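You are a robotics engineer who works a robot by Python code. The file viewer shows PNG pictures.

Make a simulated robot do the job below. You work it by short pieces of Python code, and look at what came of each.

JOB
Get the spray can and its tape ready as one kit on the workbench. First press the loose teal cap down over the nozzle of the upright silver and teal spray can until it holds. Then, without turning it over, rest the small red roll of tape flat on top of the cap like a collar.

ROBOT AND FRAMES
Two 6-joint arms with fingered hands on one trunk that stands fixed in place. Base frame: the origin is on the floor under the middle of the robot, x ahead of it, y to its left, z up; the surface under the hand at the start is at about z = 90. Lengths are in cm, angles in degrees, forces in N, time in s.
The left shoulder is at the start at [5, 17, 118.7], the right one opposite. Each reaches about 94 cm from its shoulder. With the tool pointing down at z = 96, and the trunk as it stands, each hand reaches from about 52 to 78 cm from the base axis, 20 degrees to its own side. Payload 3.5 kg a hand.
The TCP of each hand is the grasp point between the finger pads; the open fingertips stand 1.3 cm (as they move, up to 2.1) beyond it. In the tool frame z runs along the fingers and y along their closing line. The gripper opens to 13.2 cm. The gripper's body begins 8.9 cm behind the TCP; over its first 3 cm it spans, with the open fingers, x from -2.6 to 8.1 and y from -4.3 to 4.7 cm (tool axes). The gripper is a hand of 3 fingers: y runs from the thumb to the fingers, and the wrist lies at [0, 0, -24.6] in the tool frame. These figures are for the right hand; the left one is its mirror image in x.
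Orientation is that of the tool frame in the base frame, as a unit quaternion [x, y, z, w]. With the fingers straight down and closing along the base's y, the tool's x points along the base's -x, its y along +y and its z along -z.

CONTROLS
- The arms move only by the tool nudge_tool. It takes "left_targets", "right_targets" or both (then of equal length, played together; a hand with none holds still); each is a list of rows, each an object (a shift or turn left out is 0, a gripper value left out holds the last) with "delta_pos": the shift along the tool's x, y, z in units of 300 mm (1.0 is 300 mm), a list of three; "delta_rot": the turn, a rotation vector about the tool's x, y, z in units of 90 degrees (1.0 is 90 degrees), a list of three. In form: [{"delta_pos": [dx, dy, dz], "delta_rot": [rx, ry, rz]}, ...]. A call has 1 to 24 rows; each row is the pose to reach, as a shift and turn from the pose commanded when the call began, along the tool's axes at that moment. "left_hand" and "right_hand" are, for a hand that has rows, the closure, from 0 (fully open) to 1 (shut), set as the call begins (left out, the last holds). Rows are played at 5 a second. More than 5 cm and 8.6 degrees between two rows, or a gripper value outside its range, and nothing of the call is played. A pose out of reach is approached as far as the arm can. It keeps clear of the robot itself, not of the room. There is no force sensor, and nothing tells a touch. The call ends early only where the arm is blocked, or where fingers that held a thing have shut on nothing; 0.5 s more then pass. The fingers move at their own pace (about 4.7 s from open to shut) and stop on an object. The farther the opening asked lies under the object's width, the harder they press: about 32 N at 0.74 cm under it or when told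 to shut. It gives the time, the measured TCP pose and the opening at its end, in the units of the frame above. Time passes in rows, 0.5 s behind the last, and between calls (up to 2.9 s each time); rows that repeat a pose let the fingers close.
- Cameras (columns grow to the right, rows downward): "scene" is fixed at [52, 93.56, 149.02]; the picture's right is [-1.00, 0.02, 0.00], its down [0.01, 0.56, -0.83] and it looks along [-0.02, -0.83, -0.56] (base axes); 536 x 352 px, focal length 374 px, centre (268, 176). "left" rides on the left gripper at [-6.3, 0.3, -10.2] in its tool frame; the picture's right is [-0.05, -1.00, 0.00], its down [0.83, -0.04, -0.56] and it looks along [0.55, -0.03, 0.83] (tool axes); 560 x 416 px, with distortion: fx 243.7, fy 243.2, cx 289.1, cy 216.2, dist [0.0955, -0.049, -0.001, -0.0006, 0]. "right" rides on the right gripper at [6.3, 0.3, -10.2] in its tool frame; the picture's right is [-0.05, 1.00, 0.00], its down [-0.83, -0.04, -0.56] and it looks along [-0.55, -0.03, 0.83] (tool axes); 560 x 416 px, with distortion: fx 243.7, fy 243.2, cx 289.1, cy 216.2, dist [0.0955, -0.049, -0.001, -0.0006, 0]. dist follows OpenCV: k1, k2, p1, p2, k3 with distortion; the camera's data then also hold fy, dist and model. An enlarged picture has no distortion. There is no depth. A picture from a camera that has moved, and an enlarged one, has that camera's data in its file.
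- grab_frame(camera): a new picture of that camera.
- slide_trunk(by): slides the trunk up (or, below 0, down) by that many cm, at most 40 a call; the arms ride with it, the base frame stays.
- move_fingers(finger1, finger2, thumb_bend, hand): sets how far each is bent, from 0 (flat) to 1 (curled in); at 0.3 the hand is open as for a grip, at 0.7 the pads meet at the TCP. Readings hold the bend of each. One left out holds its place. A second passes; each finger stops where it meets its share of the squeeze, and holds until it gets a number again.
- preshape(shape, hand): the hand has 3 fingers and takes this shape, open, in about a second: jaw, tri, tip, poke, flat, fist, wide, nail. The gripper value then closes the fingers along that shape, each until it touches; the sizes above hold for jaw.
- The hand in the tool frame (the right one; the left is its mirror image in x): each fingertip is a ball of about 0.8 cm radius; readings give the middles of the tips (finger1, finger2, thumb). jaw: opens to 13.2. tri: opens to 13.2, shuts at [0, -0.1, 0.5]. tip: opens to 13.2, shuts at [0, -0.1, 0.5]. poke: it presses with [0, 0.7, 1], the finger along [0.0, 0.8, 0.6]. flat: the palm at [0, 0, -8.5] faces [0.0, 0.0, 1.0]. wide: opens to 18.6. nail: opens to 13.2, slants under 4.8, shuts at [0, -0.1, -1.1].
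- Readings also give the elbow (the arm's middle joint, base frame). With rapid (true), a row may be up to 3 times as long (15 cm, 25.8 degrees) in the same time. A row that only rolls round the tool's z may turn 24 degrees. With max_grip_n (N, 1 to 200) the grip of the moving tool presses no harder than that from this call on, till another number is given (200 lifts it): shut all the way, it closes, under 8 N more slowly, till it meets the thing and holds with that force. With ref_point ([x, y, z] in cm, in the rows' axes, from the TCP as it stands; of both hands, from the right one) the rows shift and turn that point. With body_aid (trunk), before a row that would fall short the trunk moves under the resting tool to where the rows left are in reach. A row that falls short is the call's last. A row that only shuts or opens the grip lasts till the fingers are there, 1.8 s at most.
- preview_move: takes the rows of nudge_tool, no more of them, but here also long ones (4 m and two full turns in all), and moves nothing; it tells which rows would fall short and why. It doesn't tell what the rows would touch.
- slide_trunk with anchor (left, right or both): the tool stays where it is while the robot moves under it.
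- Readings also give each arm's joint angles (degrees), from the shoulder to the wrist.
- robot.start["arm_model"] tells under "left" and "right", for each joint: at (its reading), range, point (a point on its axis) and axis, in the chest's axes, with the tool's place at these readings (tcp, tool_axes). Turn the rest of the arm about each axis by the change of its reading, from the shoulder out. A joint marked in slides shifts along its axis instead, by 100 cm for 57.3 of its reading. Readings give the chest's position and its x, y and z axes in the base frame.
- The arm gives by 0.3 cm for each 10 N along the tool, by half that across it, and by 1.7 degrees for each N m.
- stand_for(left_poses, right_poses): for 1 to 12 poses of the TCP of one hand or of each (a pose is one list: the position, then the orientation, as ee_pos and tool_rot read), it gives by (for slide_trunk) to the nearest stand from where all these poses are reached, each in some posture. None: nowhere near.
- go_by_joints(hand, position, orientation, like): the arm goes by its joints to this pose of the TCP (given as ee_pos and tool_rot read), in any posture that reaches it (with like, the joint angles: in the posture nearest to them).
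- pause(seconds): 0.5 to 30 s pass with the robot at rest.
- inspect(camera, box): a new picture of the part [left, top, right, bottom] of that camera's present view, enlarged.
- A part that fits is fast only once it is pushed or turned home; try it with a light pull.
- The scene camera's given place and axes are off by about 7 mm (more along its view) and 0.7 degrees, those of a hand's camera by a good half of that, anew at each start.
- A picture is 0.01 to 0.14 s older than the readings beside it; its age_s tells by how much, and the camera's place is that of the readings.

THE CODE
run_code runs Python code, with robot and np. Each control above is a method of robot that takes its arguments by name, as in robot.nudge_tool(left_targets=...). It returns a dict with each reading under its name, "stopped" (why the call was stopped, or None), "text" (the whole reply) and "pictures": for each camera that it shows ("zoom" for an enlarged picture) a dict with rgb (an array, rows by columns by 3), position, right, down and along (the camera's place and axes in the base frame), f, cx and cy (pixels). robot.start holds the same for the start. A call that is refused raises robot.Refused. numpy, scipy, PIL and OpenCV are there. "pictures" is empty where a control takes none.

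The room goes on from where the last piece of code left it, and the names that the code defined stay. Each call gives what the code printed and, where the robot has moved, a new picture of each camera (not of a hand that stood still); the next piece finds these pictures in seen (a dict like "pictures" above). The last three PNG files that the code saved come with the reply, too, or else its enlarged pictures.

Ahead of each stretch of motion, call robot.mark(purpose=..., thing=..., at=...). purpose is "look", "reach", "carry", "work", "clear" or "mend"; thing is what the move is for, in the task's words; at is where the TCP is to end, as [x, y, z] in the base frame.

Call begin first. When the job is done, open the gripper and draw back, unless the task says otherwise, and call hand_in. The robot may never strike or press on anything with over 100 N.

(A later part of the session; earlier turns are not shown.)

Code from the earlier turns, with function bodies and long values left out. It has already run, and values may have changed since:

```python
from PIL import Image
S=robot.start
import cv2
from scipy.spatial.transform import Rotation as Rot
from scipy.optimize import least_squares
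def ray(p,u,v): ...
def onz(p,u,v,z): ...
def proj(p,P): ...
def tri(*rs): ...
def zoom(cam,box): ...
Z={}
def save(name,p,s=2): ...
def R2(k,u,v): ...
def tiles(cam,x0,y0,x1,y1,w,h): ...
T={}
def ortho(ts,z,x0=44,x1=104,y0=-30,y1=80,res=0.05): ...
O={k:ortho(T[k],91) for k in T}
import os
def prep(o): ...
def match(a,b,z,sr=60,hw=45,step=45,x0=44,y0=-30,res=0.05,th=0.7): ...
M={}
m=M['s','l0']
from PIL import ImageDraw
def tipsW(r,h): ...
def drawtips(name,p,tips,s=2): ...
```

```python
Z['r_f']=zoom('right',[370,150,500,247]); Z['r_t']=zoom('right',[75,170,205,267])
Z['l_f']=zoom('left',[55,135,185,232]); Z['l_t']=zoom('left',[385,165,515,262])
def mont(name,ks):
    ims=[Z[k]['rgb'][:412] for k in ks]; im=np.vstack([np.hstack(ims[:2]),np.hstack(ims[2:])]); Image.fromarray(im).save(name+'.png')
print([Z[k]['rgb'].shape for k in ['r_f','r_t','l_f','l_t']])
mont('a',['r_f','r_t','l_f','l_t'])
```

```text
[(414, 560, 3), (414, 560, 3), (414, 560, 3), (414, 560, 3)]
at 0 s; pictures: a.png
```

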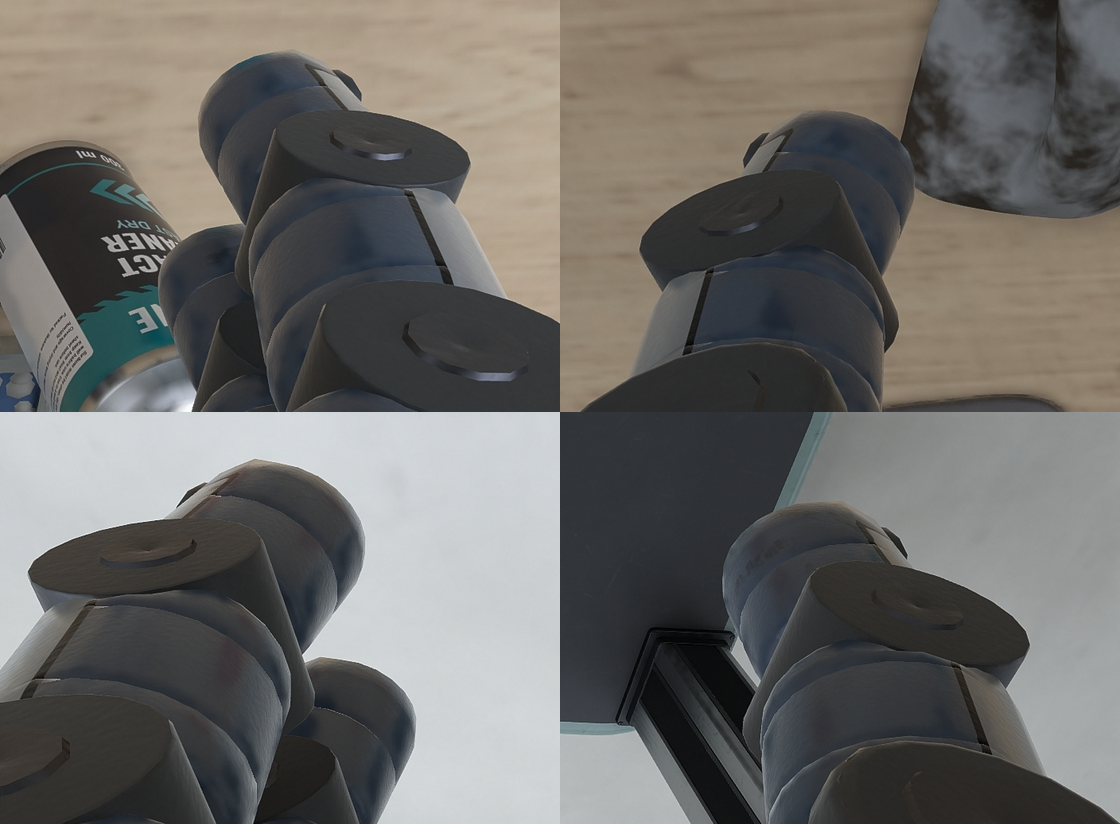

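```python
V={} # view -> (camera name, picture-like pose, tool pose or None)
def addview(k,cam,p,r=None):
    V[k]=dict(cam=cam,o=np.array(p['position']),R=Rot.from_matrix(np.c_[p['right'],p['down'],p['along']]).as_matrix())
addview('s','scene',S['pictures']['scene']);addview('r0','right',S['pictures']['right']);addview('l0','left',S['pictures']['left'])
def cdir(k,p,uv): # unit rays in camera axes
    return np.array([V[k]['R'].T@ray(p,*q)[1] for q in uv])
PM=[]
def addmatch(a,b,m,ca=None,cb=None):
    oa,Ra=ca or (V[a]['o'],V[a]['R']); ob,Rb=cb or (V[b]['o'],V[b]['R'])
    PM.append((a,b,(m[:,:3]-oa)@Ra,(m[:,3:6]-ob)@Rb))
addmatch('s','r0',M['s','r0']);addmatch('s','l0',M['s','l0'])
TP=[]
def addtip(k,p,r,h,i,uv,sig=0.08): TP.append((k,cdir(k,p,uv),r,h,i,sig))
addtip('r0',Z['r_f'],S,'right',0,[(199,130),(203,98),(220,75),(250,57)])
addtip('r0',Z['r_f'],S,'right',1,[(159,285),(165,255),(185,235),(215,226)])
addtip('r0',Z['r_t'],S,'right',2,np.array([(914,178),(908,150),(890,128),(860,113)])-[560,0])
addtip('l0',Z['l_f'],S,'left',0,np.array([(365,537),(357,505),(330,478),(295,465)])-[0,412])
addtip('l0',Z['l_f'],S,'left',1,np.array([(415,720),(405,690),(375,668),(330,657)])-[0,412])
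addtip('l0',Z['l_t'],S,'left',2,np.array([(723,575),(730,545),(750,522),(780,506)])-[560,412])
addtip('s',Z['s_lf'],S,'left',0,np.array([(344,465),(352,497),(372,520),(460,515),(478,492),(484,465)])/2,0.15)
addtip('s',Z['s_lf'],S,'left',1,np.array([(552,465),(560,497),(583,520),(672,510),(686,492),(693,465)])/2,0.15)
addtip('s',Z['s_rf'],S,'right',1,np.array([(444,517),(448,535),(456,545),(506,546),(518,532),(522,517)])/2,0.15)
addtip('s',Z['s_rf'],S,'right',0,np.array([(559,518),(563,536),(573,547),(622,546),(634,533),(638,518)])/2,0.15)
CI={'scene':0,'right':1,'left':2}
def campose(k,x,own=False):
    v=V[k];c=x[6*CI[v['cam']]:][:6]
    o=v['o']+v['R']@c[:3];R=v['R']@Rot.from_rotvec(np.radians(c[3:])).as_matrix()
    if k!='s' and not own:
        i=list(V).index(k)-1;e=x[22+6*i:28+6*i]
        if len(e)==6: o=o+e[:3];R=Rot.from_rotvec(np.radians(e[3:])).as_matrix()@R
    return o,R
def resid(x,parts=False):
    zt=x[18];out=[]
    out.append(x[:18]/np.array([.5,.5,.9,.5,.5,.5]+[.3,.3,.45,.3,.3,.3]*2))
    out.append(np.array([(zt-90)/2,x[19]/0.1,x[20]/0.2,x[21]/0.05]))
    out.append((x[22:].reshape(-1,6)/np.array([.04]*3+[.12]*3)).ravel())
    for a,b,da,db in PM:
        P=[]
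        for k,d in((a,da),(b,db)):
            o,R=campose(k,x);w=d@R.T;P.append(o+w*((zt-o[2])/w[:,2])[:,None])
        e=((P[0]-P[1])[:,:2]/np.array([.03,.08])).ravel()
        out.append(np.sign(e)*np.sqrt(2*np.log1p(e*e/2)))
    for k,d,r,h,i,sig in TP:
        t=np.array(r[h+'_fingertips'][i]);t[0]=np.round(t[0]/1.2)*1.2;t=t+[0,x[19]*(1 if i<2 else -1),x[20]]
        c=Rot.from_quat(r[h+'_tool_rot']).apply(t)+r[h+'_ee_pos']
        o,R=campose(k,x,own=True);w=d@R.T
        out.append((np.linalg.norm(np.cross(c-o,w),axis=1)-0.8-x[21])/sig)
    return out if parts else np.concatenate(out)
def BA():
    global X
    x0=np.zeros(22+6*(len(V)-1));x0[18]=91
    if 'X' in globals(): x0[:len(X)]=X
    s=least_squares(resid,x0);X=s.x;sd=np.sqrt(np.diag(np.linalg.inv(s.jac.T@s.jac)))
    for n,i in CI.items(): print(n,X[6*i:6*i+6],'sd',sd[6*i:6*i+6])
    print('table',X[18:22],sd[18:22]);print(X[22:].reshape(-1,6));print('rms',np.array([np.sqrt(np.mean(e**2)) for e in resid(X,True)]))
BA()
def fix(k,p):
    o,R=campose(k,X);q=dict(p);q.update(position=o,right=R[:,0],down=R[:,1],along=R[:,2]);return q
def R3(v,k,u,w): return ray(fix(v,Z[k]),u/2,w/2)
print('cap top',tri(R3('s','s_cap',518,260),R3('r0','r_cap',632,440)))
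print('tape top',tri(R3('s','s_tape',507,309),R3('l0','l_tape',559,430)))
print(tri(R3('s','s_can',614,517),R3('r0','r_can',540,186)))
```

```text
scene [-0.04  0.73  0.62 -0.26  0.8  -0.74] sd [0.09 0.15 0.18 0.02 0.06 0.05]
right [ 0.33 -0.12 -0.62  0.22  0.36  0.03] sd [0.05 0.1  0.14 0.12 0.12 0.12]
left [ 0.11  0.33  0.26 -0.02  0.35 -0.19] sd [0.06 0.1  0.16 0.18 0.15 0.13]
table [90.16 -0.03 -0.   -0.01] [0.17 0.04 0.16 0.03]
[[-0.01 -0.   -0.01  0.04  0.05  0.  ]
 [-0.    0.01  0.01 -0.    0.    0.07]]
rms [0.95 0.2  0.27 0.54 0.36 0.49 0.31 0.24 0.45 0.33 0.36 0.25 0.39 0.34
 0.33]
cap top (array([60.94, 14.08, 94.59]), [np.float64(0.06945943450443375), np.float64(0.06945943450445788)])
tape top (array([51.03, 49.25, 92.05]), [np.float64(0.011836300323304164), np.float64(0.011836300323319662)])
(array([76.2 , 16.18, 93.66]), [np.float64(0.3099484854367604), np.float64(0.3099484854367705)])
at 0 s; pictures: none, as the robot has not moved
```

```python
def rays(v,p,uv,s=2):
    q=fix(v,p);return q['position'],np.array([ray(q,a/s,b/s)[1] for a,b in uv])
def sil(od,c,zs,rs,Rm=np.eye(3)):
    o,d=od;o=Rm.T@(o-c);d=d@Rm
    t=(zs[None,:]-o[2])/d[:,2:3]
    return (np.hypot(o[0]+t*d[:,:1],o[1]+t*d[:,1:2])-rs[None,:]).min(1)
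def circ(od,c,r): return sil(od,np.array(c),np.array([0.]),np.array([r]))
def capprof(Rb,Rt,H,f):
    z=np.linspace(0,H-f,60);r=np.linspace(Rb,Rt,60);a=np.linspace(0,np.pi/2,15)
    return np.r_[z,H-f+f*np.sin(a)],np.r_[r,Rt-f+f*np.cos(a)]
cs=[(370,280),(385,238),(430,203),(480,187),(530,183),(590,192),(640,217),(666,255),(671,330),(676,420),(660,462),(610,497),(520,514),(440,498),(395,468),(381,435),(375,360)]
cr=[(201,450),(212,355),(262,250),(335,162),(430,100),(530,74),(650,85),(740,96),(830,143),(900,235),(929,350),(912,470),(860,578),(770,680),(660,746),(540,769),(440,748),(370,707),(280,645),(222,555)]
def fitcap():
    a=rays('s',Z['s_cap'],cs);b=rays('r0',Z['r_cap'],cr)
    f=lambda x:np.r_[sil(a,np.r_[x[:2],X[18]],*capprof(*x[2:])),sil(b,np.r_[x[:2],X[18]],*capprof(*x[2:])),(x[5]-.4)*.1]
    s=least_squares(f,[61,14,3.2,3.2,4.5,.4]);print('cap',s.x,np.abs(s.fun).max());return s.x
CAP=fitcap()
def fittape():
    a=rays('s',Z['s_tape'],[(507,172),(420,190),(600,192),(660,250),(678,315),(507,455),(360,245)]);b=rays('l0',Z['l_tape'],[(277,400),(545,90),(841,430),(570,742),(350,188),(770,645),(350,625)])
    c=rays('s',Z['s_tape'],[(507,521),(420,502),(595,501),(655,446),(360,448)])
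    f=lambda x:np.r_[circ(a,[x[0],x[1],X[18]+x[3]],x[2]),circ(b,[x[0],x[1],X[18]+x[3]],x[2]),circ(c,[x[0],x[1],X[18]],x[2])]
    s=least_squares(f,[51,49,3,2]);print('tape',s.x,np.abs(s.fun).max());return s.x
TAPE=fittape()
def fitcan():
    a=rays('s',Z['s_can'],[(448,640),(470,670),(510,686),(550,691),(610,682),(665,657),(695,625),(702,598)]);b=rays('r0',Z['r_can'],[(286,220),(298,168),(335,118),(390,81),(460,65),(520,75)])
    c=rays('s',Z['s_can'],[(372,280),(402,420),(437,585),(643,250),(667,400),(690,545)]);d=rays('r0',Z['r_can'],[(338,355),(385,455),(440,570),(620,180),(660,232)])
    e=rays('s',Z['s_can'],[(443,80),(455,69),(476,64),(497,67),(509,76)])
    zs=np.linspace(0,14,300)
    f=lambda x:np.r_[circ(a,[x[0],x[1],X[18]+.05],x[2]),circ(b,[x[0],x[1],X[18]+.05],x[2]),sil(c,np.r_[x[:2],X[18]],zs,zs*0+x[3]),sil(d,np.r_[x[:2],X[18]],zs,zs*0+x[3]),circ(e,[x[0],x[1],x[4]],x[5])]
    s=least_squares(f,[79,15,3.3,3.3,106,.8]);print('can',s.x,s.fun);return s.x
CAN=fitcan()
q=fix('s',Z['s_can'])
for nm,uv,r in (('label top',(480,270),CAN[3]),('shoulder',(480,252),CAN[3]),('cup rim',(485,152),1.7)):
    od=rays('s',Z['s_can'],[uv]);print(nm,least_squares(lambda z:circ(od,[CAN[0],CAN[1],z[0]],r),[107]).x)
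def ori(yaw,tilt): return Rot.from_euler('z',yaw,degrees=True)*Rot.from_euler('y',180-tilt,degrees=True)
for h,yaw in(('right',24),('left',0)):
  for tilt in (10,15,20,25,30,35):
    qq=list(ori(yaw,tilt).as_quat())
    ps=[[CAP[0],CAP[1],93]+qq,[CAN[0],CAN[1],105]+qq,[CAN[0],CAN[1],111]+qq]
    print(h,tilt,robot.stand_for(**{h+'_poses':ps})['text'])
```

```text
cap [61.01 13.98  3.22  3.19  4.44  0.34] 0.07785802361113658
tape [51.   49.23  3.09  1.91] 0.04593464257966806
can [ 78.15  15.5    3.26   3.2  106.14   0.76] [-0.03 -0.04 -0.04  0.03  0.03  0.04  0.   -0.   -0.04 -0.01  0.    0.03
  0.02 -0.01  0.02  0.01  0.01 -0.01 -0.02 -0.03  0.02  0.02  0.   -0.01
 -0.03 -0.02  0.02  0.02 -0.04  0.02]
label top [102.74]
shoulder [103.23]
cup rim [105.07]
right 10 by: None
right 15 by: None
right 20 by: None
right 25 by: None
right 30 by: None
right 35 by: None
left 10 by: None
left 15 by: None
left 20 by: None
left 25 by: 0.0
left 30 by: 0.0
left 35 by: 0.0
at 0 s; pictures: scene
```

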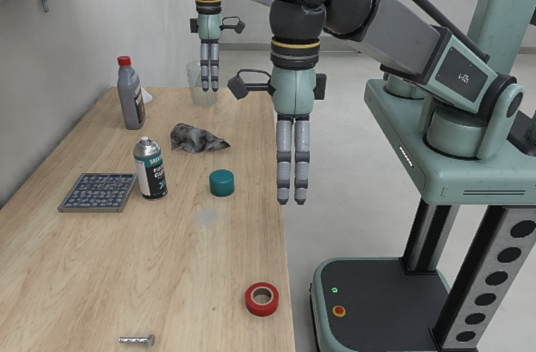

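```python
CMD={h:(np.array(S[h+'_ee_pos']),Rot.from_quat(S[h+'_tool_rot'])) for h in('left','right')}
def rows(h,poses):
    p0,R0=CMD[h]
    return [dict(delta_pos=list(map(float,R0.inv().apply(np.array(p)-p0)/30)),delta_rot=list(map(float,(R0.inv()*R).as_rotvec(degrees=True)/90))) for p,R in poses]
for h,yaw,ts in(('right',24,(25,30,35,40,45)),('left',0,(12,15,20,25))):
  for tilt in ts:
    R=ori(yaw,tilt)
    ps=[([CAP[0],CAP[1],100],R),([CAP[0],CAP[1],93],R),([CAP[0]+3,CAP[1],110],R),([CAN[0],CAN[1],111],R),([CAN[0],CAN[1],104],R)]
    print(h,tilt,robot.preview_move(**{h+'_targets':rows(h,ps)})['text'])
```

```text
right 25 right hand would fall short: row 4, 5 (row 4: joint 3 at its end (1 is at the shoulder); short by 1.4 cm and 0.0 degrees; no clear posture reaches the last pose from here; it does with the tool turned by [6.0, -14.0, 0.0] degrees about the base axes; with body_aid the robot looks for a place from which the rows are in reach)
right fingertips at the last pose, as now bent (base frame): [[74.3, 21.8, 103.1], [76.3, 22.6, 104.1], [81.3, 8.6, 103.6]]
right 30 every row is in reach
right fingertips at the last pose, as now bent (base frame): [[74.4, 21.8, 103.0], [76.3, 22.6, 104.2], [81.4, 8.6, 103.7]]
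right 35 every row is in reach
right fingertips at the last pose, as now bent (base frame): [[74.5, 21.8, 102.9], [76.3, 22.6, 104.3], [81.4, 8.6, 103.7]]
right 40 every row is in reach
right fingertips at the last pose, as now bent (base frame): [[74.6, 21.9, 102.9], [76.2, 22.6, 104.4], [81.4, 8.6, 103.7]]
right 45 every row is in reach
right fingertips at the last pose, as now bent (base frame): [[74.7, 21.9, 102.8], [76.2, 22.6, 104.5], [81.4, 8.6, 103.7]]
left 12 left hand would fall short: row 4 (row 4: joint 3 at its end (1 is at the shoulder); short by 0.4 cm and 0.0 degrees; another posture of the arm reaches the last pose; with body_aid the robot looks for a place from which the rows are in reach)
left fingertips at the last pose, as now bent (base frame): [[79.4, 22.8, 103.8], [77.1, 22.8, 103.3], [78.2, 7.9, 103.6]]
left 15 every row is in reach
left fingertips at the last pose, as now bent (base frame): [[79.4, 22.8, 103.9], [77.1, 22.8, 103.2], [78.2, 7.9, 103.6]]
left 20 every row is in reach
left fingertips at the last pose, as now bent (base frame): [[79.4, 22.8, 104.0], [77.2, 22.8, 103.2], [78.3, 7.9, 103.6]]
left 25 every row is in reach
left fingertips at the last pose, as now bent (base frame): [[79.4, 22.8, 104.1], [77.2, 22.8, 103.1], [78.3, 7.9, 103.7]]
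at 0 s; pictures: scene
```

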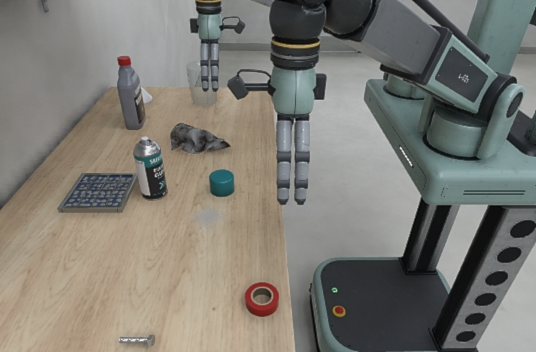

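```python
from scipy.interpolate import CubicSpline
from scipy.special import comb
LAST={'r':S}
def path(h,pts,R1=None,n=None,step=3.0):
    p0,R0=CMD[h];R1=R0 if R1 is None else R1
    C=np.array([p0]+[np.array(p,float) for p in pts]);m=len(C)-1
    t=np.linspace(0,1,400);B=sum(comb(m,i)*np.outer(t**i*(1-t)**(m-i),C[i]) for i in range(m+1))
    L=np.r_[0,np.cumsum(np.linalg.norm(np.diff(B,axis=0),axis=1))];rv=(R0.inv()*R1).as_rotvec()
    if n is None: n=int(min(24,max(2,np.ceil(L[-1]/step*1.35),np.ceil(np.degrees(np.linalg.norm(rv))/6*1.35))))
    u=np.arange(1,n+1)/n;s=0.3*u+0.7*(3*u*u-2*u**3)
    return [(np.array([np.interp(a*L[-1],L,B[:,k]) for k in range(3)]),R0*Rot.from_rotvec(rv*a)) for a in s]
def report(h,r):
    Rm=Rot.from_quat(r[h+'_tool_rot'])
    print(h,'t',r['clock'],'stopped',r['stopped'],'pos',r[h+'_ee_pos'],'err',np.array(r[h+'_ee_pos'])-CMD[h][0],'rot err',(Rm*CMD[h][1].inv()).as_rotvec(degrees=True),'open',r[h+'_opening'],'bend',r[h+'_bend'],'tips',r[h+'_fingertips'],'j',r[h+'_joint angles'],r['chest position'])
def play(h,poses,grip=None,**kw):
    a={h+'_targets':rows(h,poses)}
    if grip is not None: a[h+'_hand']=grip
    r=robot.nudge_tool(**a,**kw);CMD[h]=(np.array(poses[-1][0]),poses[-1][1]);LAST['r']=r;report(h,r)
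    if r['stopped']: print(r['text'])
    return r
RG=ori(24,30);zt=RG.apply([0,0,1])
G=np.array([CAP[0],CAP[1],X[18]+3.0])
pre=G-zt*5+[0,0,1]
robot.mark(purpose='reach',thing='teal cap',at=list(map(float,G)))
r1=play('right',path('right',[pre-zt*3+[0,0,5],pre],RG),grip=0.3)
```

```text
right t 3.5 stopped None pos [58.65, 12.74, 98.58] err [-0.07 -0.22  0.09] rot err [ 0.07  0.04 -0.2 ] open 9.07 bend [0.42, 0.42, 0.43] tips [[1.21, 5.22, 0.62], [-1.26, 5.33, 0.58], [0.03, -5.6, 0.39]] j [-30.2, 91.5, 0.0, 4.1, -3.5, -61.7, -82.7] [-0.01, 0.06, 118.67]
at 3 s; pictures: scene, right
```

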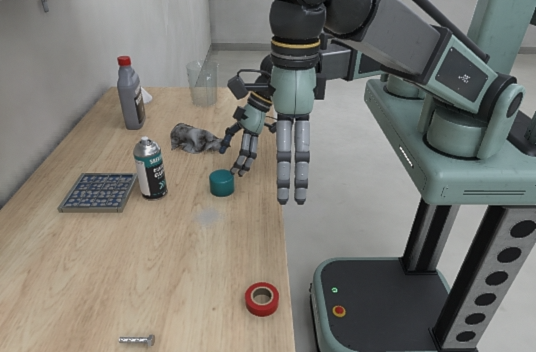

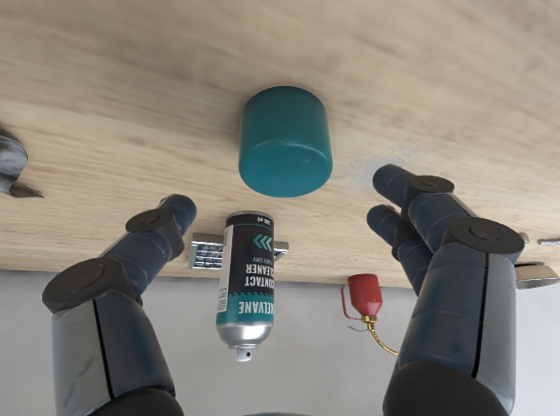

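```python
addview('r1','right',seen['right'])
T['r1']=tiles('right',0,0,560,240,186,138)
Z['r1_cap']=zoom('right',[201,78,371,204]);Z['r1_can']=zoom('right',[136,204,358,369]);Z['r1_top']=zoom('right',[197,300,290,369]);Z['s1']=zoom('scene',[190,142,280,201])
def addplane(a,b,**kw):
    z=X[18];oa=ortho([fix(a,p) for p in T[a]],z);ob=ortho([fix(b,p) for p in T[b]],z)
    m=match(oa,ob,z,sr=20,**kw);print(a,b,len(m))
    if len(m): print(np.median(m[:,3:5]-m[:,:2],0));addmatch(a,b,m,campose(a,X),campose(b,X))
addplane('s','r1');addplane('r0','r1')
BA();CAP=fitcap();CAN=fitcan();TAPE=fittape()
def overlay(name,v,p,circles,s=2):
    q=fix(v,p);im=Image.fromarray(p['rgb']).resize((p['rgb'].shape[1]*s,p['rgb'].shape[0]*s),Image.BICUBIC);d=ImageDraw.Draw(im)
    th=np.linspace(0,2*np.pi,90)
    for c in circles:
        P=np.c_[np.cos(th),np.sin(th),0*th]*c[3]
        if len(c)>4: P=P@c[4].T
        for u,w in proj(q,P+c[:3])*s: d.ellipse([u-1,w-1,u+1,w+1],fill=(255,255,0))
    im.save(name+'.png')
cc=[(CAP[0],CAP[1],X[18],CAP[2]),(CAP[0],CAP[1],X[18]+CAP[4]-.15,CAP[3]-.07),(CAN[0],CAN[1],X[18],CAN[2]),(CAN[0],CAN[1],CAN[4],CAN[5])]
overlay('a','r1',Z['r1_cap'],cc);overlay('b','r1',Z['r1_can'],cc);save('c',Z['r1_top'])
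```

```text
s r1 41
[-0.28 -0.23]
r0 r1 34
[-0.29  0.  ]
scene [-0.06  0.9   0.51 -0.26  0.82 -0.73] sd [0.09 0.09 0.15 0.02 0.06 0.04]
right [ 0.29 -0.16 -0.52  0.26  0.43  0.06] sd [0.04 0.07 0.08 0.09 0.09 0.09]
left [ 0.12  0.26  0.34 -0.02  0.31 -0.21] sd [0.06 0.08 0.11 0.18 0.15 0.12]
table [89.92 -0.    0.11  0.  ] [0.1  0.04 0.12 0.03]
[[-0.02 -0.01 -0.05 -0.04  0.02 -0.03]
 [-0.    0.02  0.01  0.03  0.01  0.07]
 [ 0.01 -0.01  0.05  0.03  0.02  0.03]]
rms [0.98 0.28 0.48 0.54 0.37 0.35 0.46 0.66 0.36 0.09 0.47 0.32 0.35 0.27
 0.4  0.28 0.38]
cap [61.02 13.96  3.23  3.2   4.45  0.34] 0.07900439244610169
can [ 78.21  15.48   3.27   3.21 105.95   0.76] [-0.03 -0.04 -0.04  0.03  0.03  0.04  0.    0.   -0.04 -0.01  0.    0.03
  0.02 -0.01  0.02  0.01  0.01 -0.01 -0.02 -0.03  0.02  0.02  0.   -0.01
 -0.03 -0.02  0.02  0.02 -0.04  0.02]
tape [51.   49.3   3.1   1.91] 0.04709495706117206
at 3 s; pictures: a.png, b.png, c.png
```

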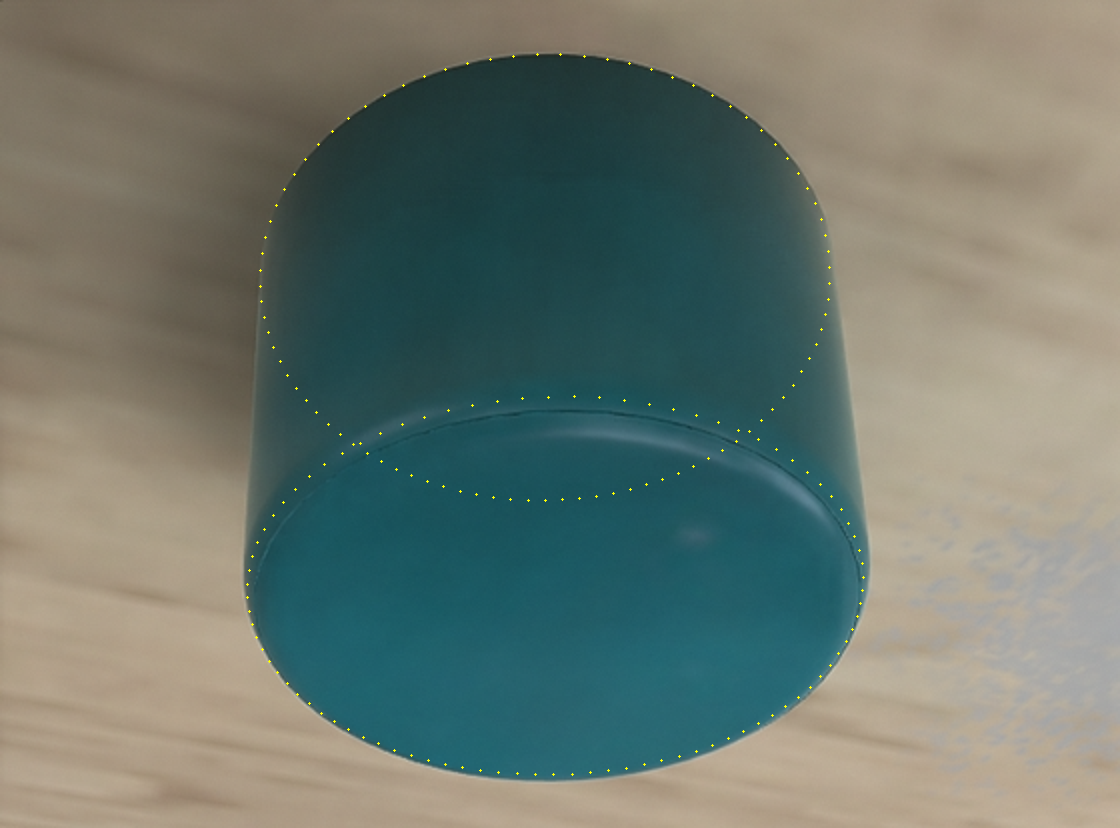

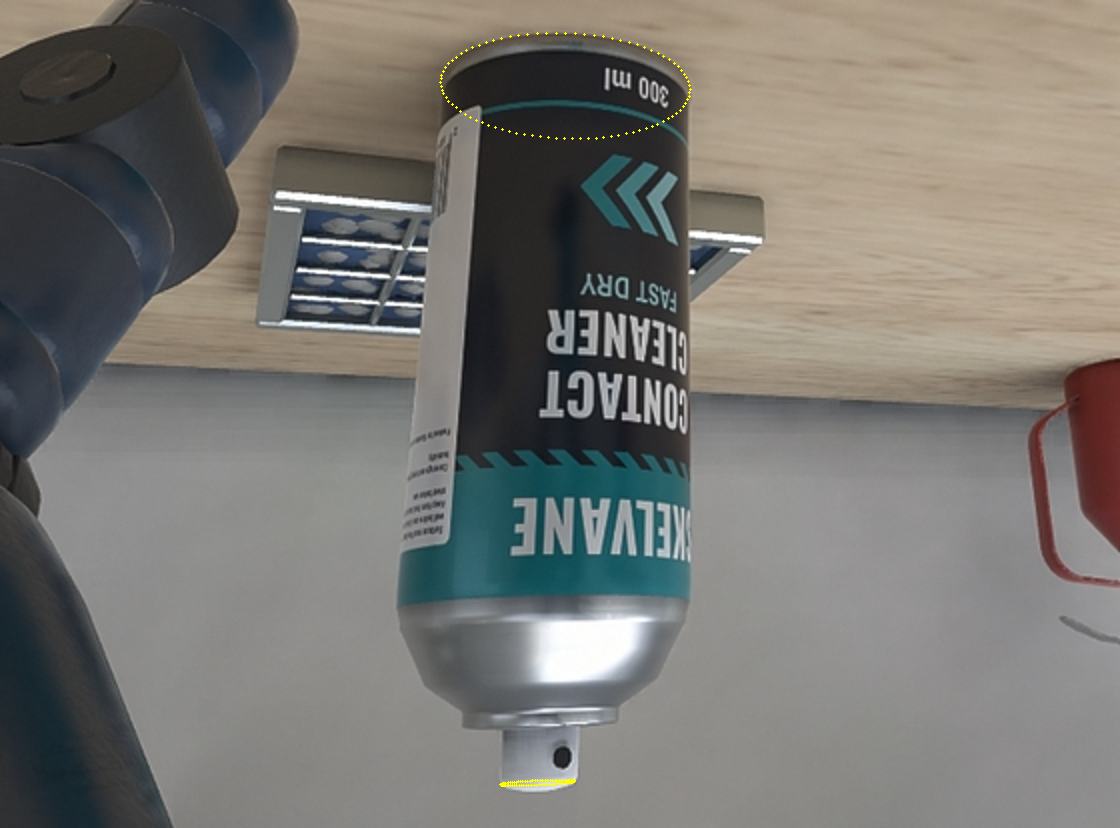

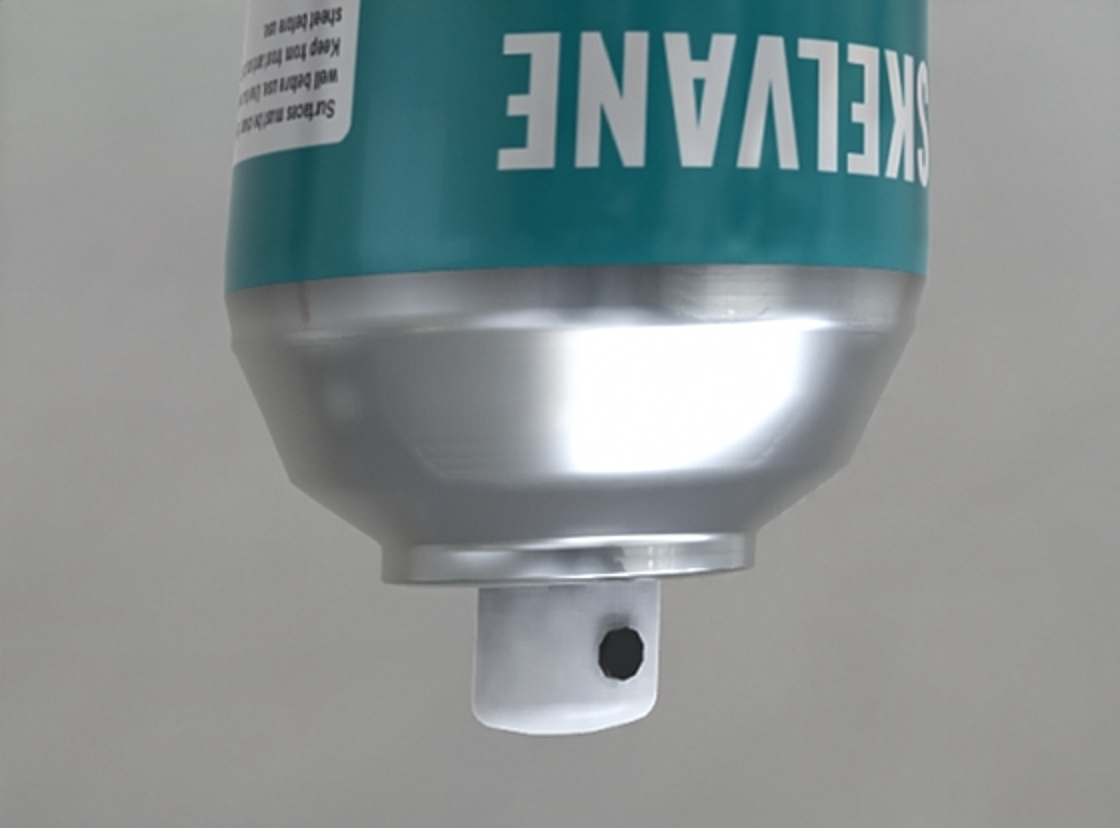

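```python
q=fix('r1',Z['r1_top']);nrm=np.r_[CAN[:2]-q['position'][:2],0];nrm/=np.linalg.norm(nrm);lat=np.cross([0,0,1],nrm)
for uv in[(225,293),(926,277),(232,347),(915,328),(290,482),(850,462),(380,545),(756,533),(383,582),(750,570),(472,712),(657,705),(565,736)]:
    o,d=ray(q,uv[0]/2,uv[1]/2);P=o+d*((np.r_[CAN[:2],0]-o)@nrm)/(d@nrm);print(uv,round((P-np.r_[CAN[:2],0])@lat,2),round(P[2],2))
CMD['right']=(CMD['right'][0]+np.array([-0.05,-0.17,0.09]),CMD['right'][1])
G=np.array([CAP[0],CAP[1],X[18]+2.6])-RG.apply([0,-0.05,0.6]);print(G)
robot.mark(purpose='reach',thing='teal cap',at=list(map(float,G)))
r=play('right',path('right',[G],step=1.6),grip=0.38)
r2=play('right',[CMD['right']],grip=1.0)
```

```text
(225, 293) -3.2 102.48
(926, 277) 3.2 102.49
(232, 347) -3.09 102.93
(915, 328) 3.1 102.93
(290, 482) -2.49 104.04
(850, 462) 2.5 104.04
(380, 545) -1.67 104.57
(756, 533) 1.65 104.59
(383, 582) -1.62 104.86
(750, 570) 1.6 104.88
(472, 712) -0.79 105.89
(657, 705) 0.81 105.91
(565, 736) 0.02 106.11
[60.73 13.88 93.04]
right t 5.0 stopped None pos [60.65, 13.86, 92.9] err [-0.08 -0.02 -0.14] rot err [ 0.07  0.04 -0.2 ] open 8.15 bend [0.45, 0.45, 0.46] tips [[1.14, 4.99, 0.53], [-1.3, 4.83, 0.61], [-0.04, -5.03, 0.33]] j [-30.2, 85.2, 0.0, 5.5, -3.7, -55.4, -82.3] [-0.01, 0.06, 118.67]
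right t 6.8 stopped None pos [60.65, 13.83, 92.91] err [-0.08 -0.05 -0.13] rot err [ 0.07  0.04 -0.2 ] open 5.72 bend [0.53, 0.53, 0.52] tips [[1.16, 3.57, 0.48], [-1.27, 3.59, 0.42], [-0.01, -3.83, 0.45]] j [-30.2, 85.2, 0.0, 5.5, -3.7, -55.4, -82.3] [-0.01, 0.06, 118.67]
at 7 s; pictures: scene, right
```

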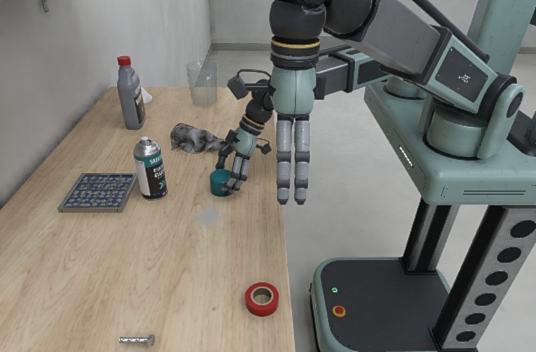

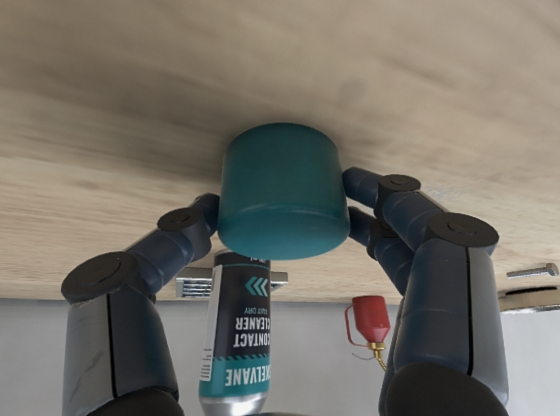

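```python
Z['r2_cap']=zoom('right',[180,113,390,269]);addview('r2','right',Z['r2_cap']);X=np.r_[X,np.zeros(6)]
HOV=G+np.r_[CAN[:2]-CAP[:2],107.2-X[18]]
ps=path('right',[G+[0,0,16],G+[4,0.3,20],HOV],step=3.0)
for p,_ in ps: print(p-G+[CAP[0],CAP[1],X[18]])
pv=robot.preview_move(right_targets=rows('right',ps))['text'];print(pv)
if pv.startswith('every row'):
    robot.mark(purpose='carry',thing='teal cap',at=list(map(float,HOV)))
    r3=play('right',ps)
    Z['r3_cap']=zoom('right',[145,60,425,268]);Z['s3']=zoom('scene',[95,108,190,170]);addview('r3','right',Z['r3_cap']);X=np.r_[X,np.zeros(6)]
    save('a',Z['r2_cap']);save('b',Z['r3_cap']);save('c',Z['s3'])
```

```text
[61.03 13.96 90.89]
[61.06 13.96 92.43]
[61.15 13.97 94.43]
[61.37 13.99 96.8 ]
[61.79 14.02 99.43]
[ 62.57  14.08 102.17]
[ 63.96  14.2  104.75]
[ 66.13  14.39 106.71]
[ 68.77  14.62 107.71]
[ 71.41  14.85 107.98]
[ 73.78  15.07 107.89]
[ 75.76  15.25 107.64]
[ 77.27  15.39 107.39]
[ 78.21  15.48 107.2 ]
every row is in reach
right fingertips at the last pose, as now bent (base frame): [[75.7, 18.4, 109.2], [77.6, 19.2, 110.4], [79.7, 12.0, 109.9]]
right t 10.1 stopped None pos [77.93, 15.38, 110.3] err [ 0.01 -0.02 -0.02] rot err [ 0.05  0.15 -0.19] open 5.71 bend [0.53, 0.53, 0.52] tips [[1.16, 3.57, 0.48], [-1.27, 3.59, 0.42], [-0.01, -3.83, 0.45]] j [-23.9, 101.0, 0.0, 15.3, 0.1, -71.0, -89.9] [0.02, 0.06, 118.67]
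at 10 s; pictures: scene, right, a.png, b.png, c.png
```

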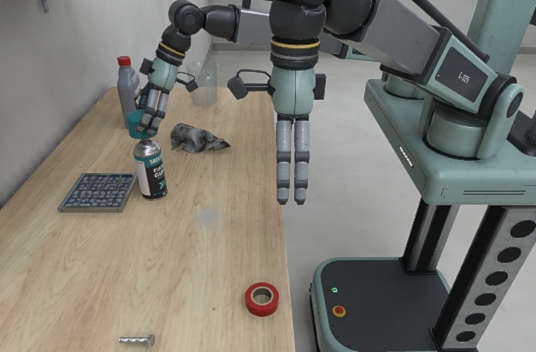

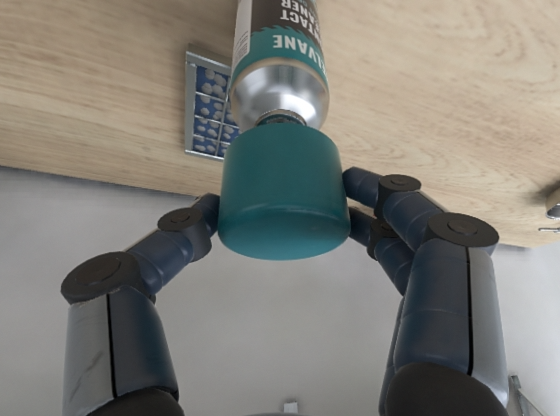

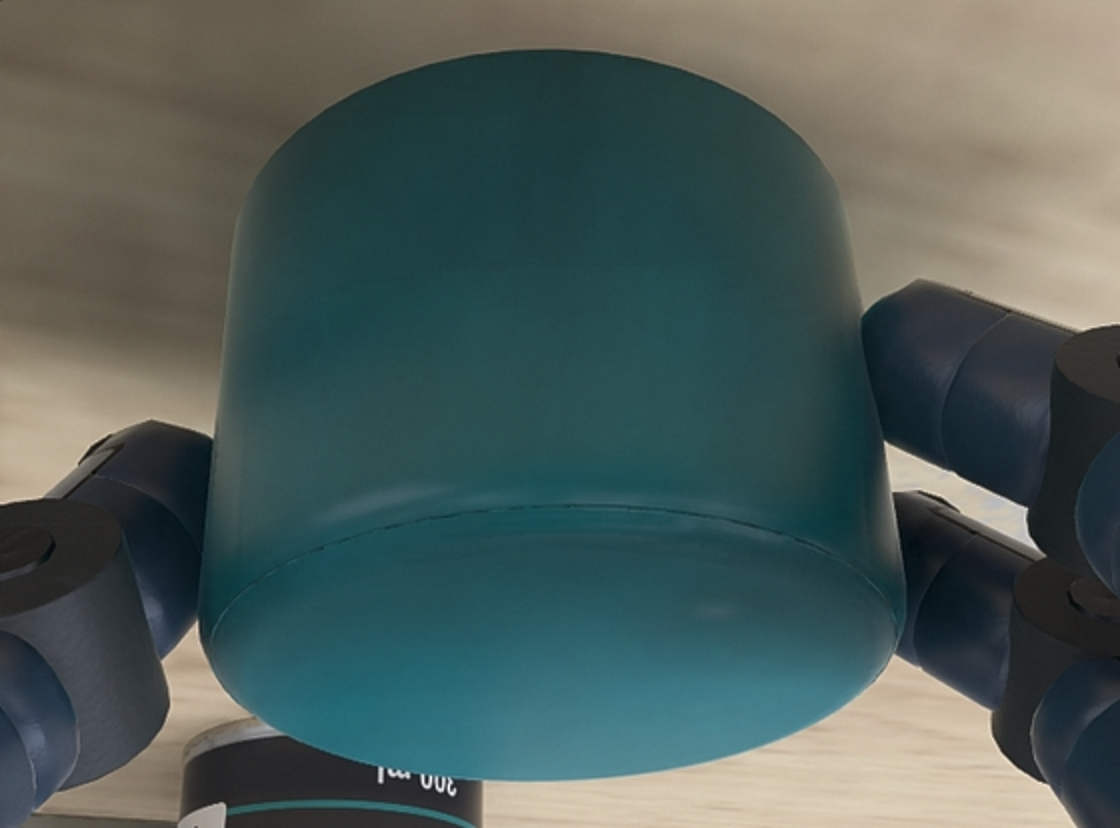

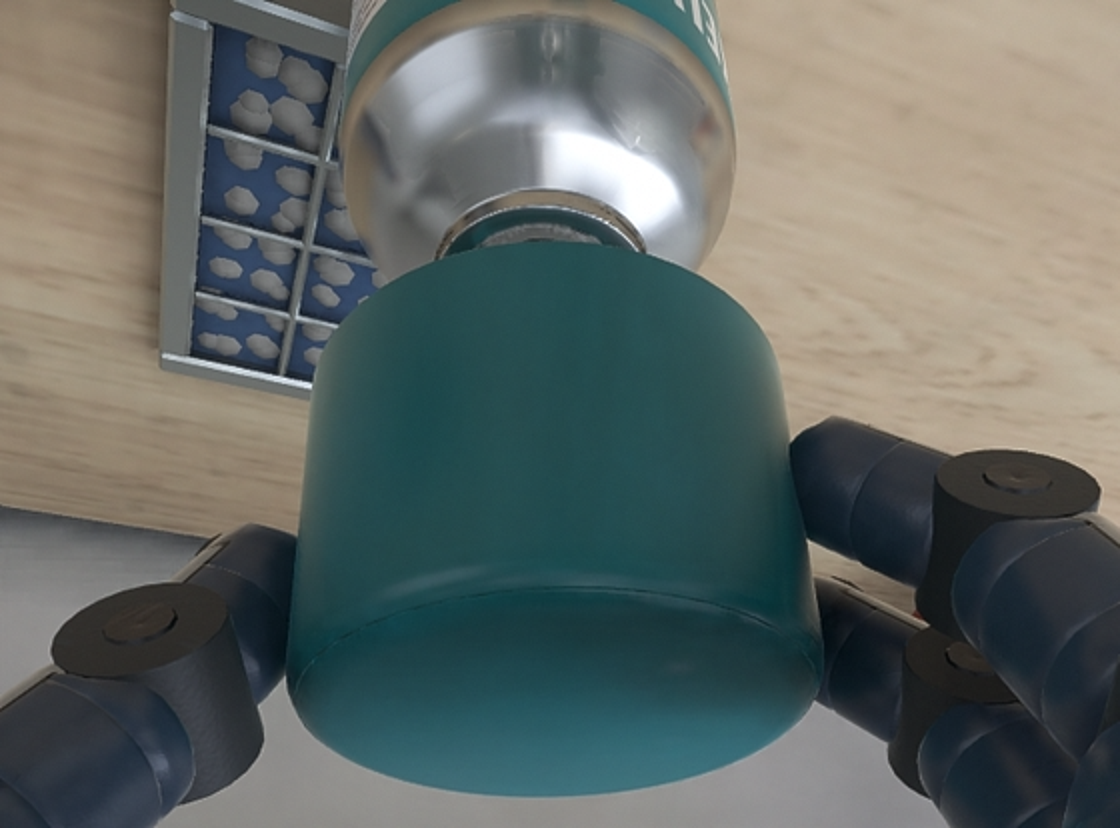

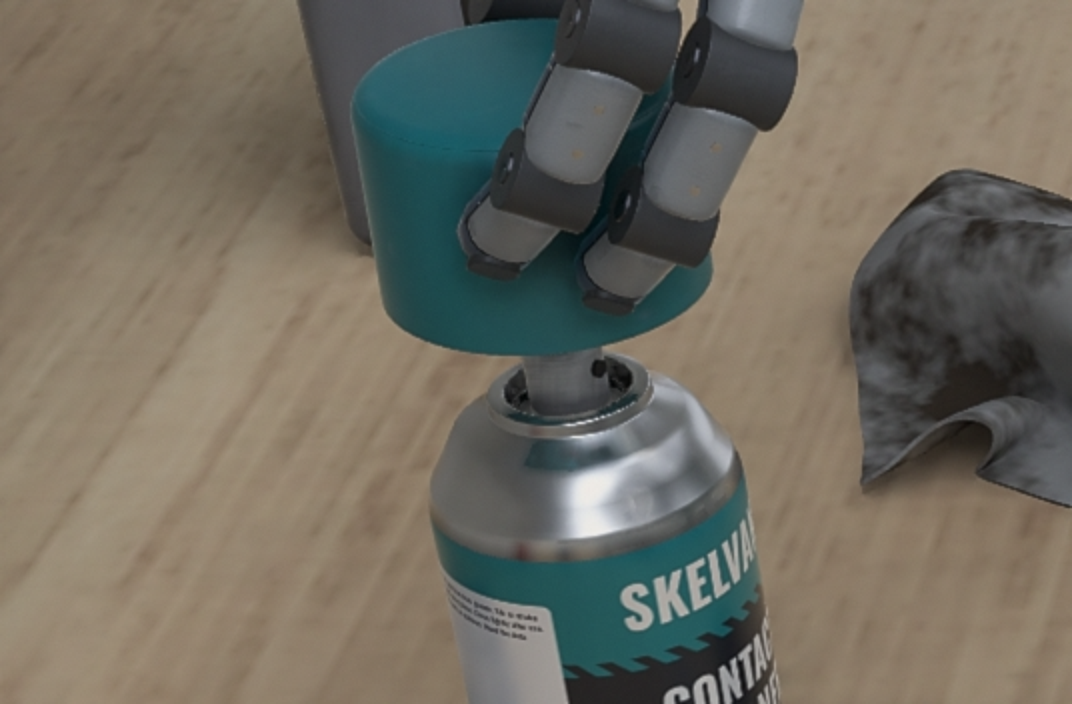

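```python
c1=[(550,53),(450,66),(350,118),(280,195),(260,280),(252,430),(244,570),(262,655),(340,735),(440,771),(550,782),(680,765),(790,713),(852,640),(870,565),(852,400),(830,235),(790,157),(700,87),(630,61)]
c2=[(550,48),(450,60),(350,100),(275,158),(237,225),(222,360),(207,520),(199,625),(225,690),(320,749),(430,774),(520,780),(650,773),(780,741),(870,685),(906,610),(893,500),(858,300),(838,195),(785,130),(700,77),(630,55)]
c3=[(550,240),(470,250),(400,277),(345,318),(318,365),(305,470),(286,680),(310,732),(380,773),(460,792),(540,797),(630,790),(720,768),(790,729),(823,665),(813,565),(787,425),(768,342),(720,290),(650,256)]
s3=[(351,108),(366,74),(410,44),(470,25),(535,18),(366,200),(383,300),(405,329),(450,349),(510,356),(600,347),(660,326),(700,297),(713,270)]
def shape():
    a=rays('s',Z['s_cap'],cs);b=rays('r0',Z['r_cap'],cr);c=rays('r1',Z['r1_cap'],c1)
    f=lambda x:np.concatenate([sil(k,np.r_[x[:2],X[18]],*capprof(*x[2:])) for k in(a,b,c)])
    s=least_squares(f,CAP);print('cap',s.x,np.abs(s.fun).max(),s.fun.std());return s.x
CAP=shape();prof=capprof(*CAP[2:])
def cappose(obs,c0,Rf=None):
    f=lambda x:np.concatenate([sil(k,x[:3],*prof,Rm=Rot.from_rotvec([x[3],x[4],0],degrees=True).as_matrix()) for k in obs])
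    s=least_squares(f,np.r_[c0,0.01,0.01]);sd=np.sqrt(np.diag(np.linalg.inv(s.jac.T@s.jac)))*s.fun.std();print('cap pose',s.x,'sd',sd,'rms',round(s.fun.std(),3));return s.x
cappose([rays('r1',Z['r1_cap'],c1)],[61,14,90])
cappose([rays('r2',Z['r2_cap'],c2)],[61,14,90])
cappose([rays('r3',Z['r3_cap'],c3)],[78,15.5,107])
cappose([rays('s',Z['s3'],s3)],[78,15.5,107])
P3=cappose([rays('r3',Z['r3_cap'],c3),rays('s',Z['s3'],s3)],[78,15.5,107])
cz=np.linspace(0,14.95,600);crr=np.interp(cz,np.array([89.92,102.48,102.93,104.04,104.58,104.87])-89.92,[3.2,3.2,3.1,2.5,1.66,1.62])
k3=rays('r3',Z['r3_cap'],[(349,30),(342,140),(346,205),(360,250),(380,280),(728,30),(736,150),(728,210),(708,255)])
k4=rays('r3',Z['r3_cap'],[(545,187),(480,203),(445,238),(610,206),(640,238)])
ks=rays('s',Z['s3'],[(429,500),(436,463),(456,420),(450,610),(745,480),(760,600),(728,435),(697,396)])
for obs in([k3],[ks],[k3,ks]):
    s=least_squares(lambda x:np.concatenate([sil(k,np.r_[x,X[18]],cz,crr) for k in obs]),CAN[:2]);print(s.x,s.fun)
print(least_squares(lambda x:circ(k4,np.r_[x,104.58],1.66),CAN[:2]).x)
cc=[(CAN[0],CAN[1],102.48,3.2),(CAN[0],CAN[1],104.58,1.66),(P3[0],P3[1],P3[2],CAP[2],Rot.from_rotvec([P3[3],P3[4],0],degrees=True).as_matrix())]
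Z['r3b']=zoom('right',[190,20,370,154])
overlay('a','r3',Z['r3b'],cc);overlay('b','s',Z['s3'],cc)
```

```text
cap [61.03 13.98  3.24  3.19  4.54  0.43] 0.10517484693725132 0.0318714918343498
cap pose [60.94 13.94 90.   -0.34  0.68] sd [0.02 0.01 0.01 0.24 0.38] rms 0.016
cap pose [61.04 13.93 90.08  0.33 -1.1 ] sd [0.02 0.01 0.01 0.18 0.23] rms 0.019
cap pose [ 78.23  15.55 107.3    0.21  -1.46] sd [0.01 0.01 0.01 0.12 0.15] rms 0.012
cap pose [ 78.3   15.23 107.23  -0.41  -1.3 ] sd [0.03 0.08 0.04 0.13 0.12] rms 0.009
cap pose [ 78.16  15.5  107.35  -0.23  -0.35] sd [0.01 0.01 0.01 0.18 0.21] rms 0.033
[78.21 15.49] [ 0.02 -0.05 -0.01  0.06  0.08  0.15 -0.01 -0.02 -0.02]
[78.25 15.49] [-0.01  0.   -0.03 -0.01  0.02 -0.08 -0.02  0.04]
[78.25 15.5 ] [ 0.03 -0.04 -0.01  0.05  0.06  0.16  0.   -0.02 -0.03 -0.01  0.01 -0.02
 -0.01  0.01 -0.08 -0.02  0.04]
[78.17 15.5 ]
at 10 s; pictures: a.png, b.png
```

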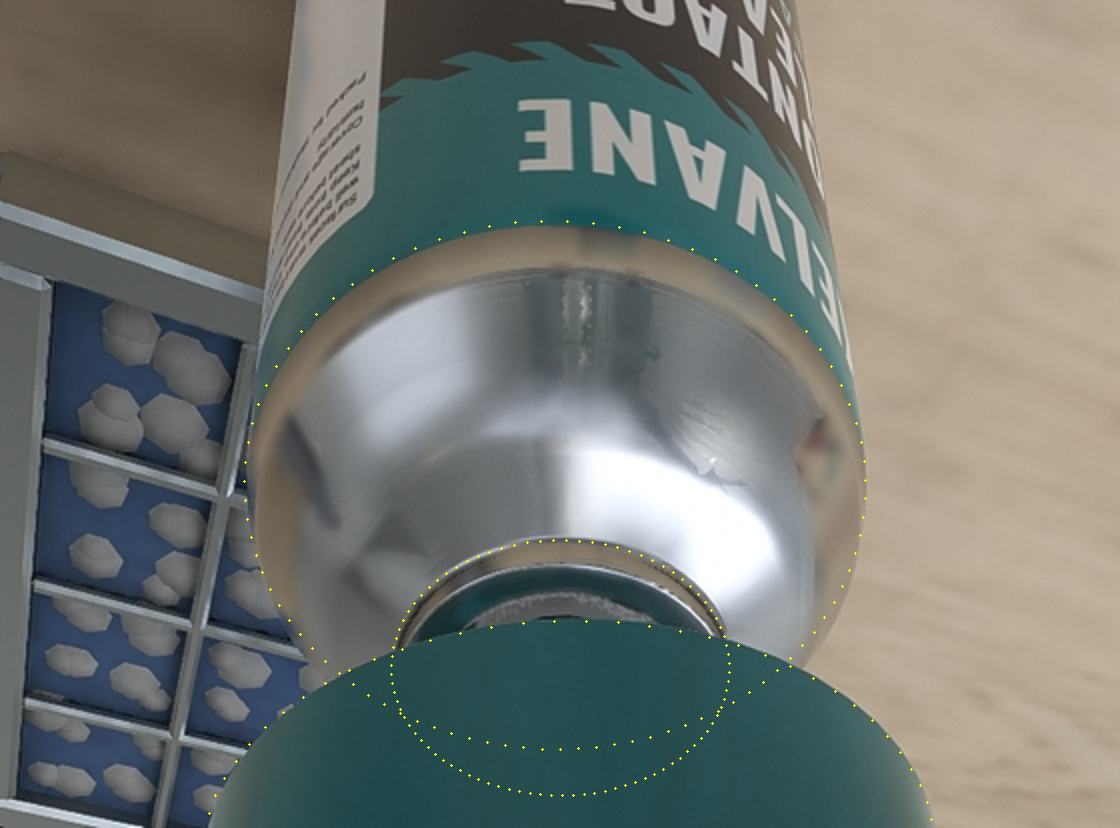

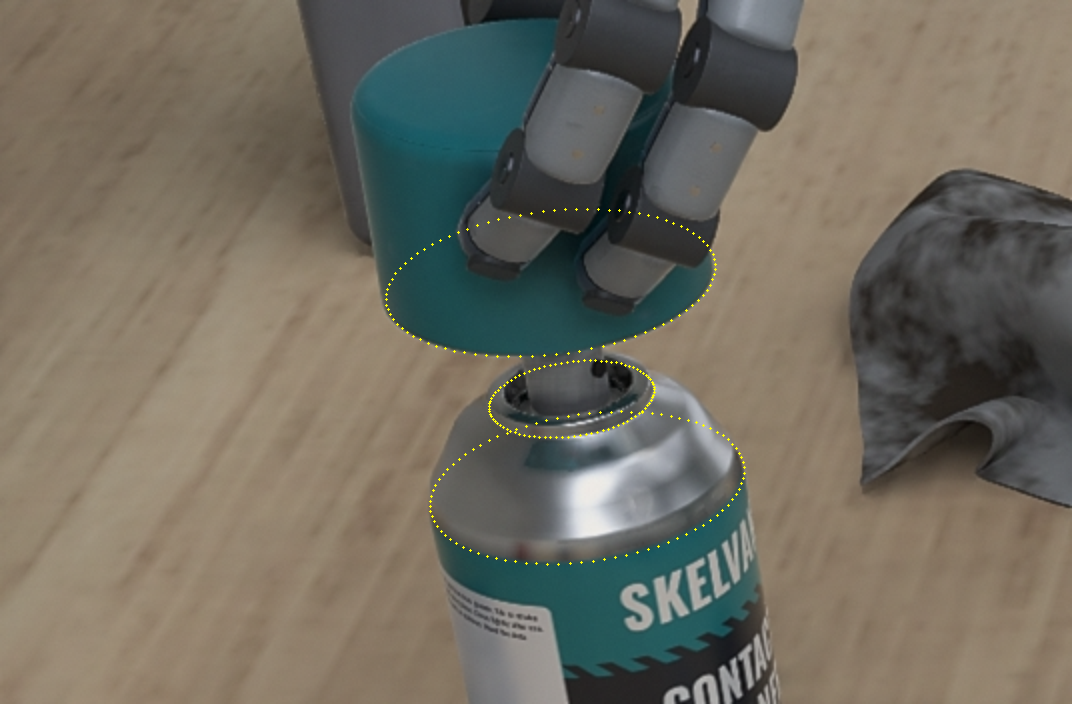

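```python
p0,R0=CMD['right'];cb=np.array([78.23,15.52,107.28]);dR=Rot.from_rotvec([0,1.3,0],degrees=True)
RP=dR*R0;off=dR.apply(p0-cb);rad=np.array([np.cos(np.radians(24)),np.sin(np.radians(24)),0])
def capat(z): return np.array([78.22,15.49,z])+off+rad*0.22*max(0,102.7-z)
robot.mark(purpose='work',thing='teal cap onto the spray can',at=list(map(float,capat(101.9))))
ps=path('right',[capat(103.3)],RP,n=5)+[(capat(z),RP) for z in(103.0,102.75,102.5,102.3,102.1,101.9)]
r4=play('right',ps)
def look(tag):
    global X
    Z['r'+tag]=zoom('right',[145,60,425,268]);Z['s'+tag]=zoom('scene',[90,122,212,202]);addview('r'+tag,'right',Z['r'+tag]);X=np.r_[X,np.zeros(6)]
    cc=[(78.22,15.49,102.48,3.2),(78.22,15.49,X[18]+.05,3.27)]
    overlay('a','r'+tag,Z['r'+tag],cc);overlay('b','s',Z['s'+tag],cc)
look('4')
```

```text
right t 12.4 stopped None pos [78.02, 15.41, 105.77] err [-0.12 -0.03  0.82] rot err [ 0.13 -0.74 -0.41] open 5.71 bend [0.53, 0.53, 0.52] tips [[1.16, 3.57, 0.48], [-1.27, 3.59, 0.42], [-0.01, -3.78, 0.35]] j [-23.7, 97.2, 0.0, 15.2, 0.5, -67.7, -90.0] [-0.14, -0.04, 118.64]
at 12 s; pictures: scene, right, a.png, b.png
```

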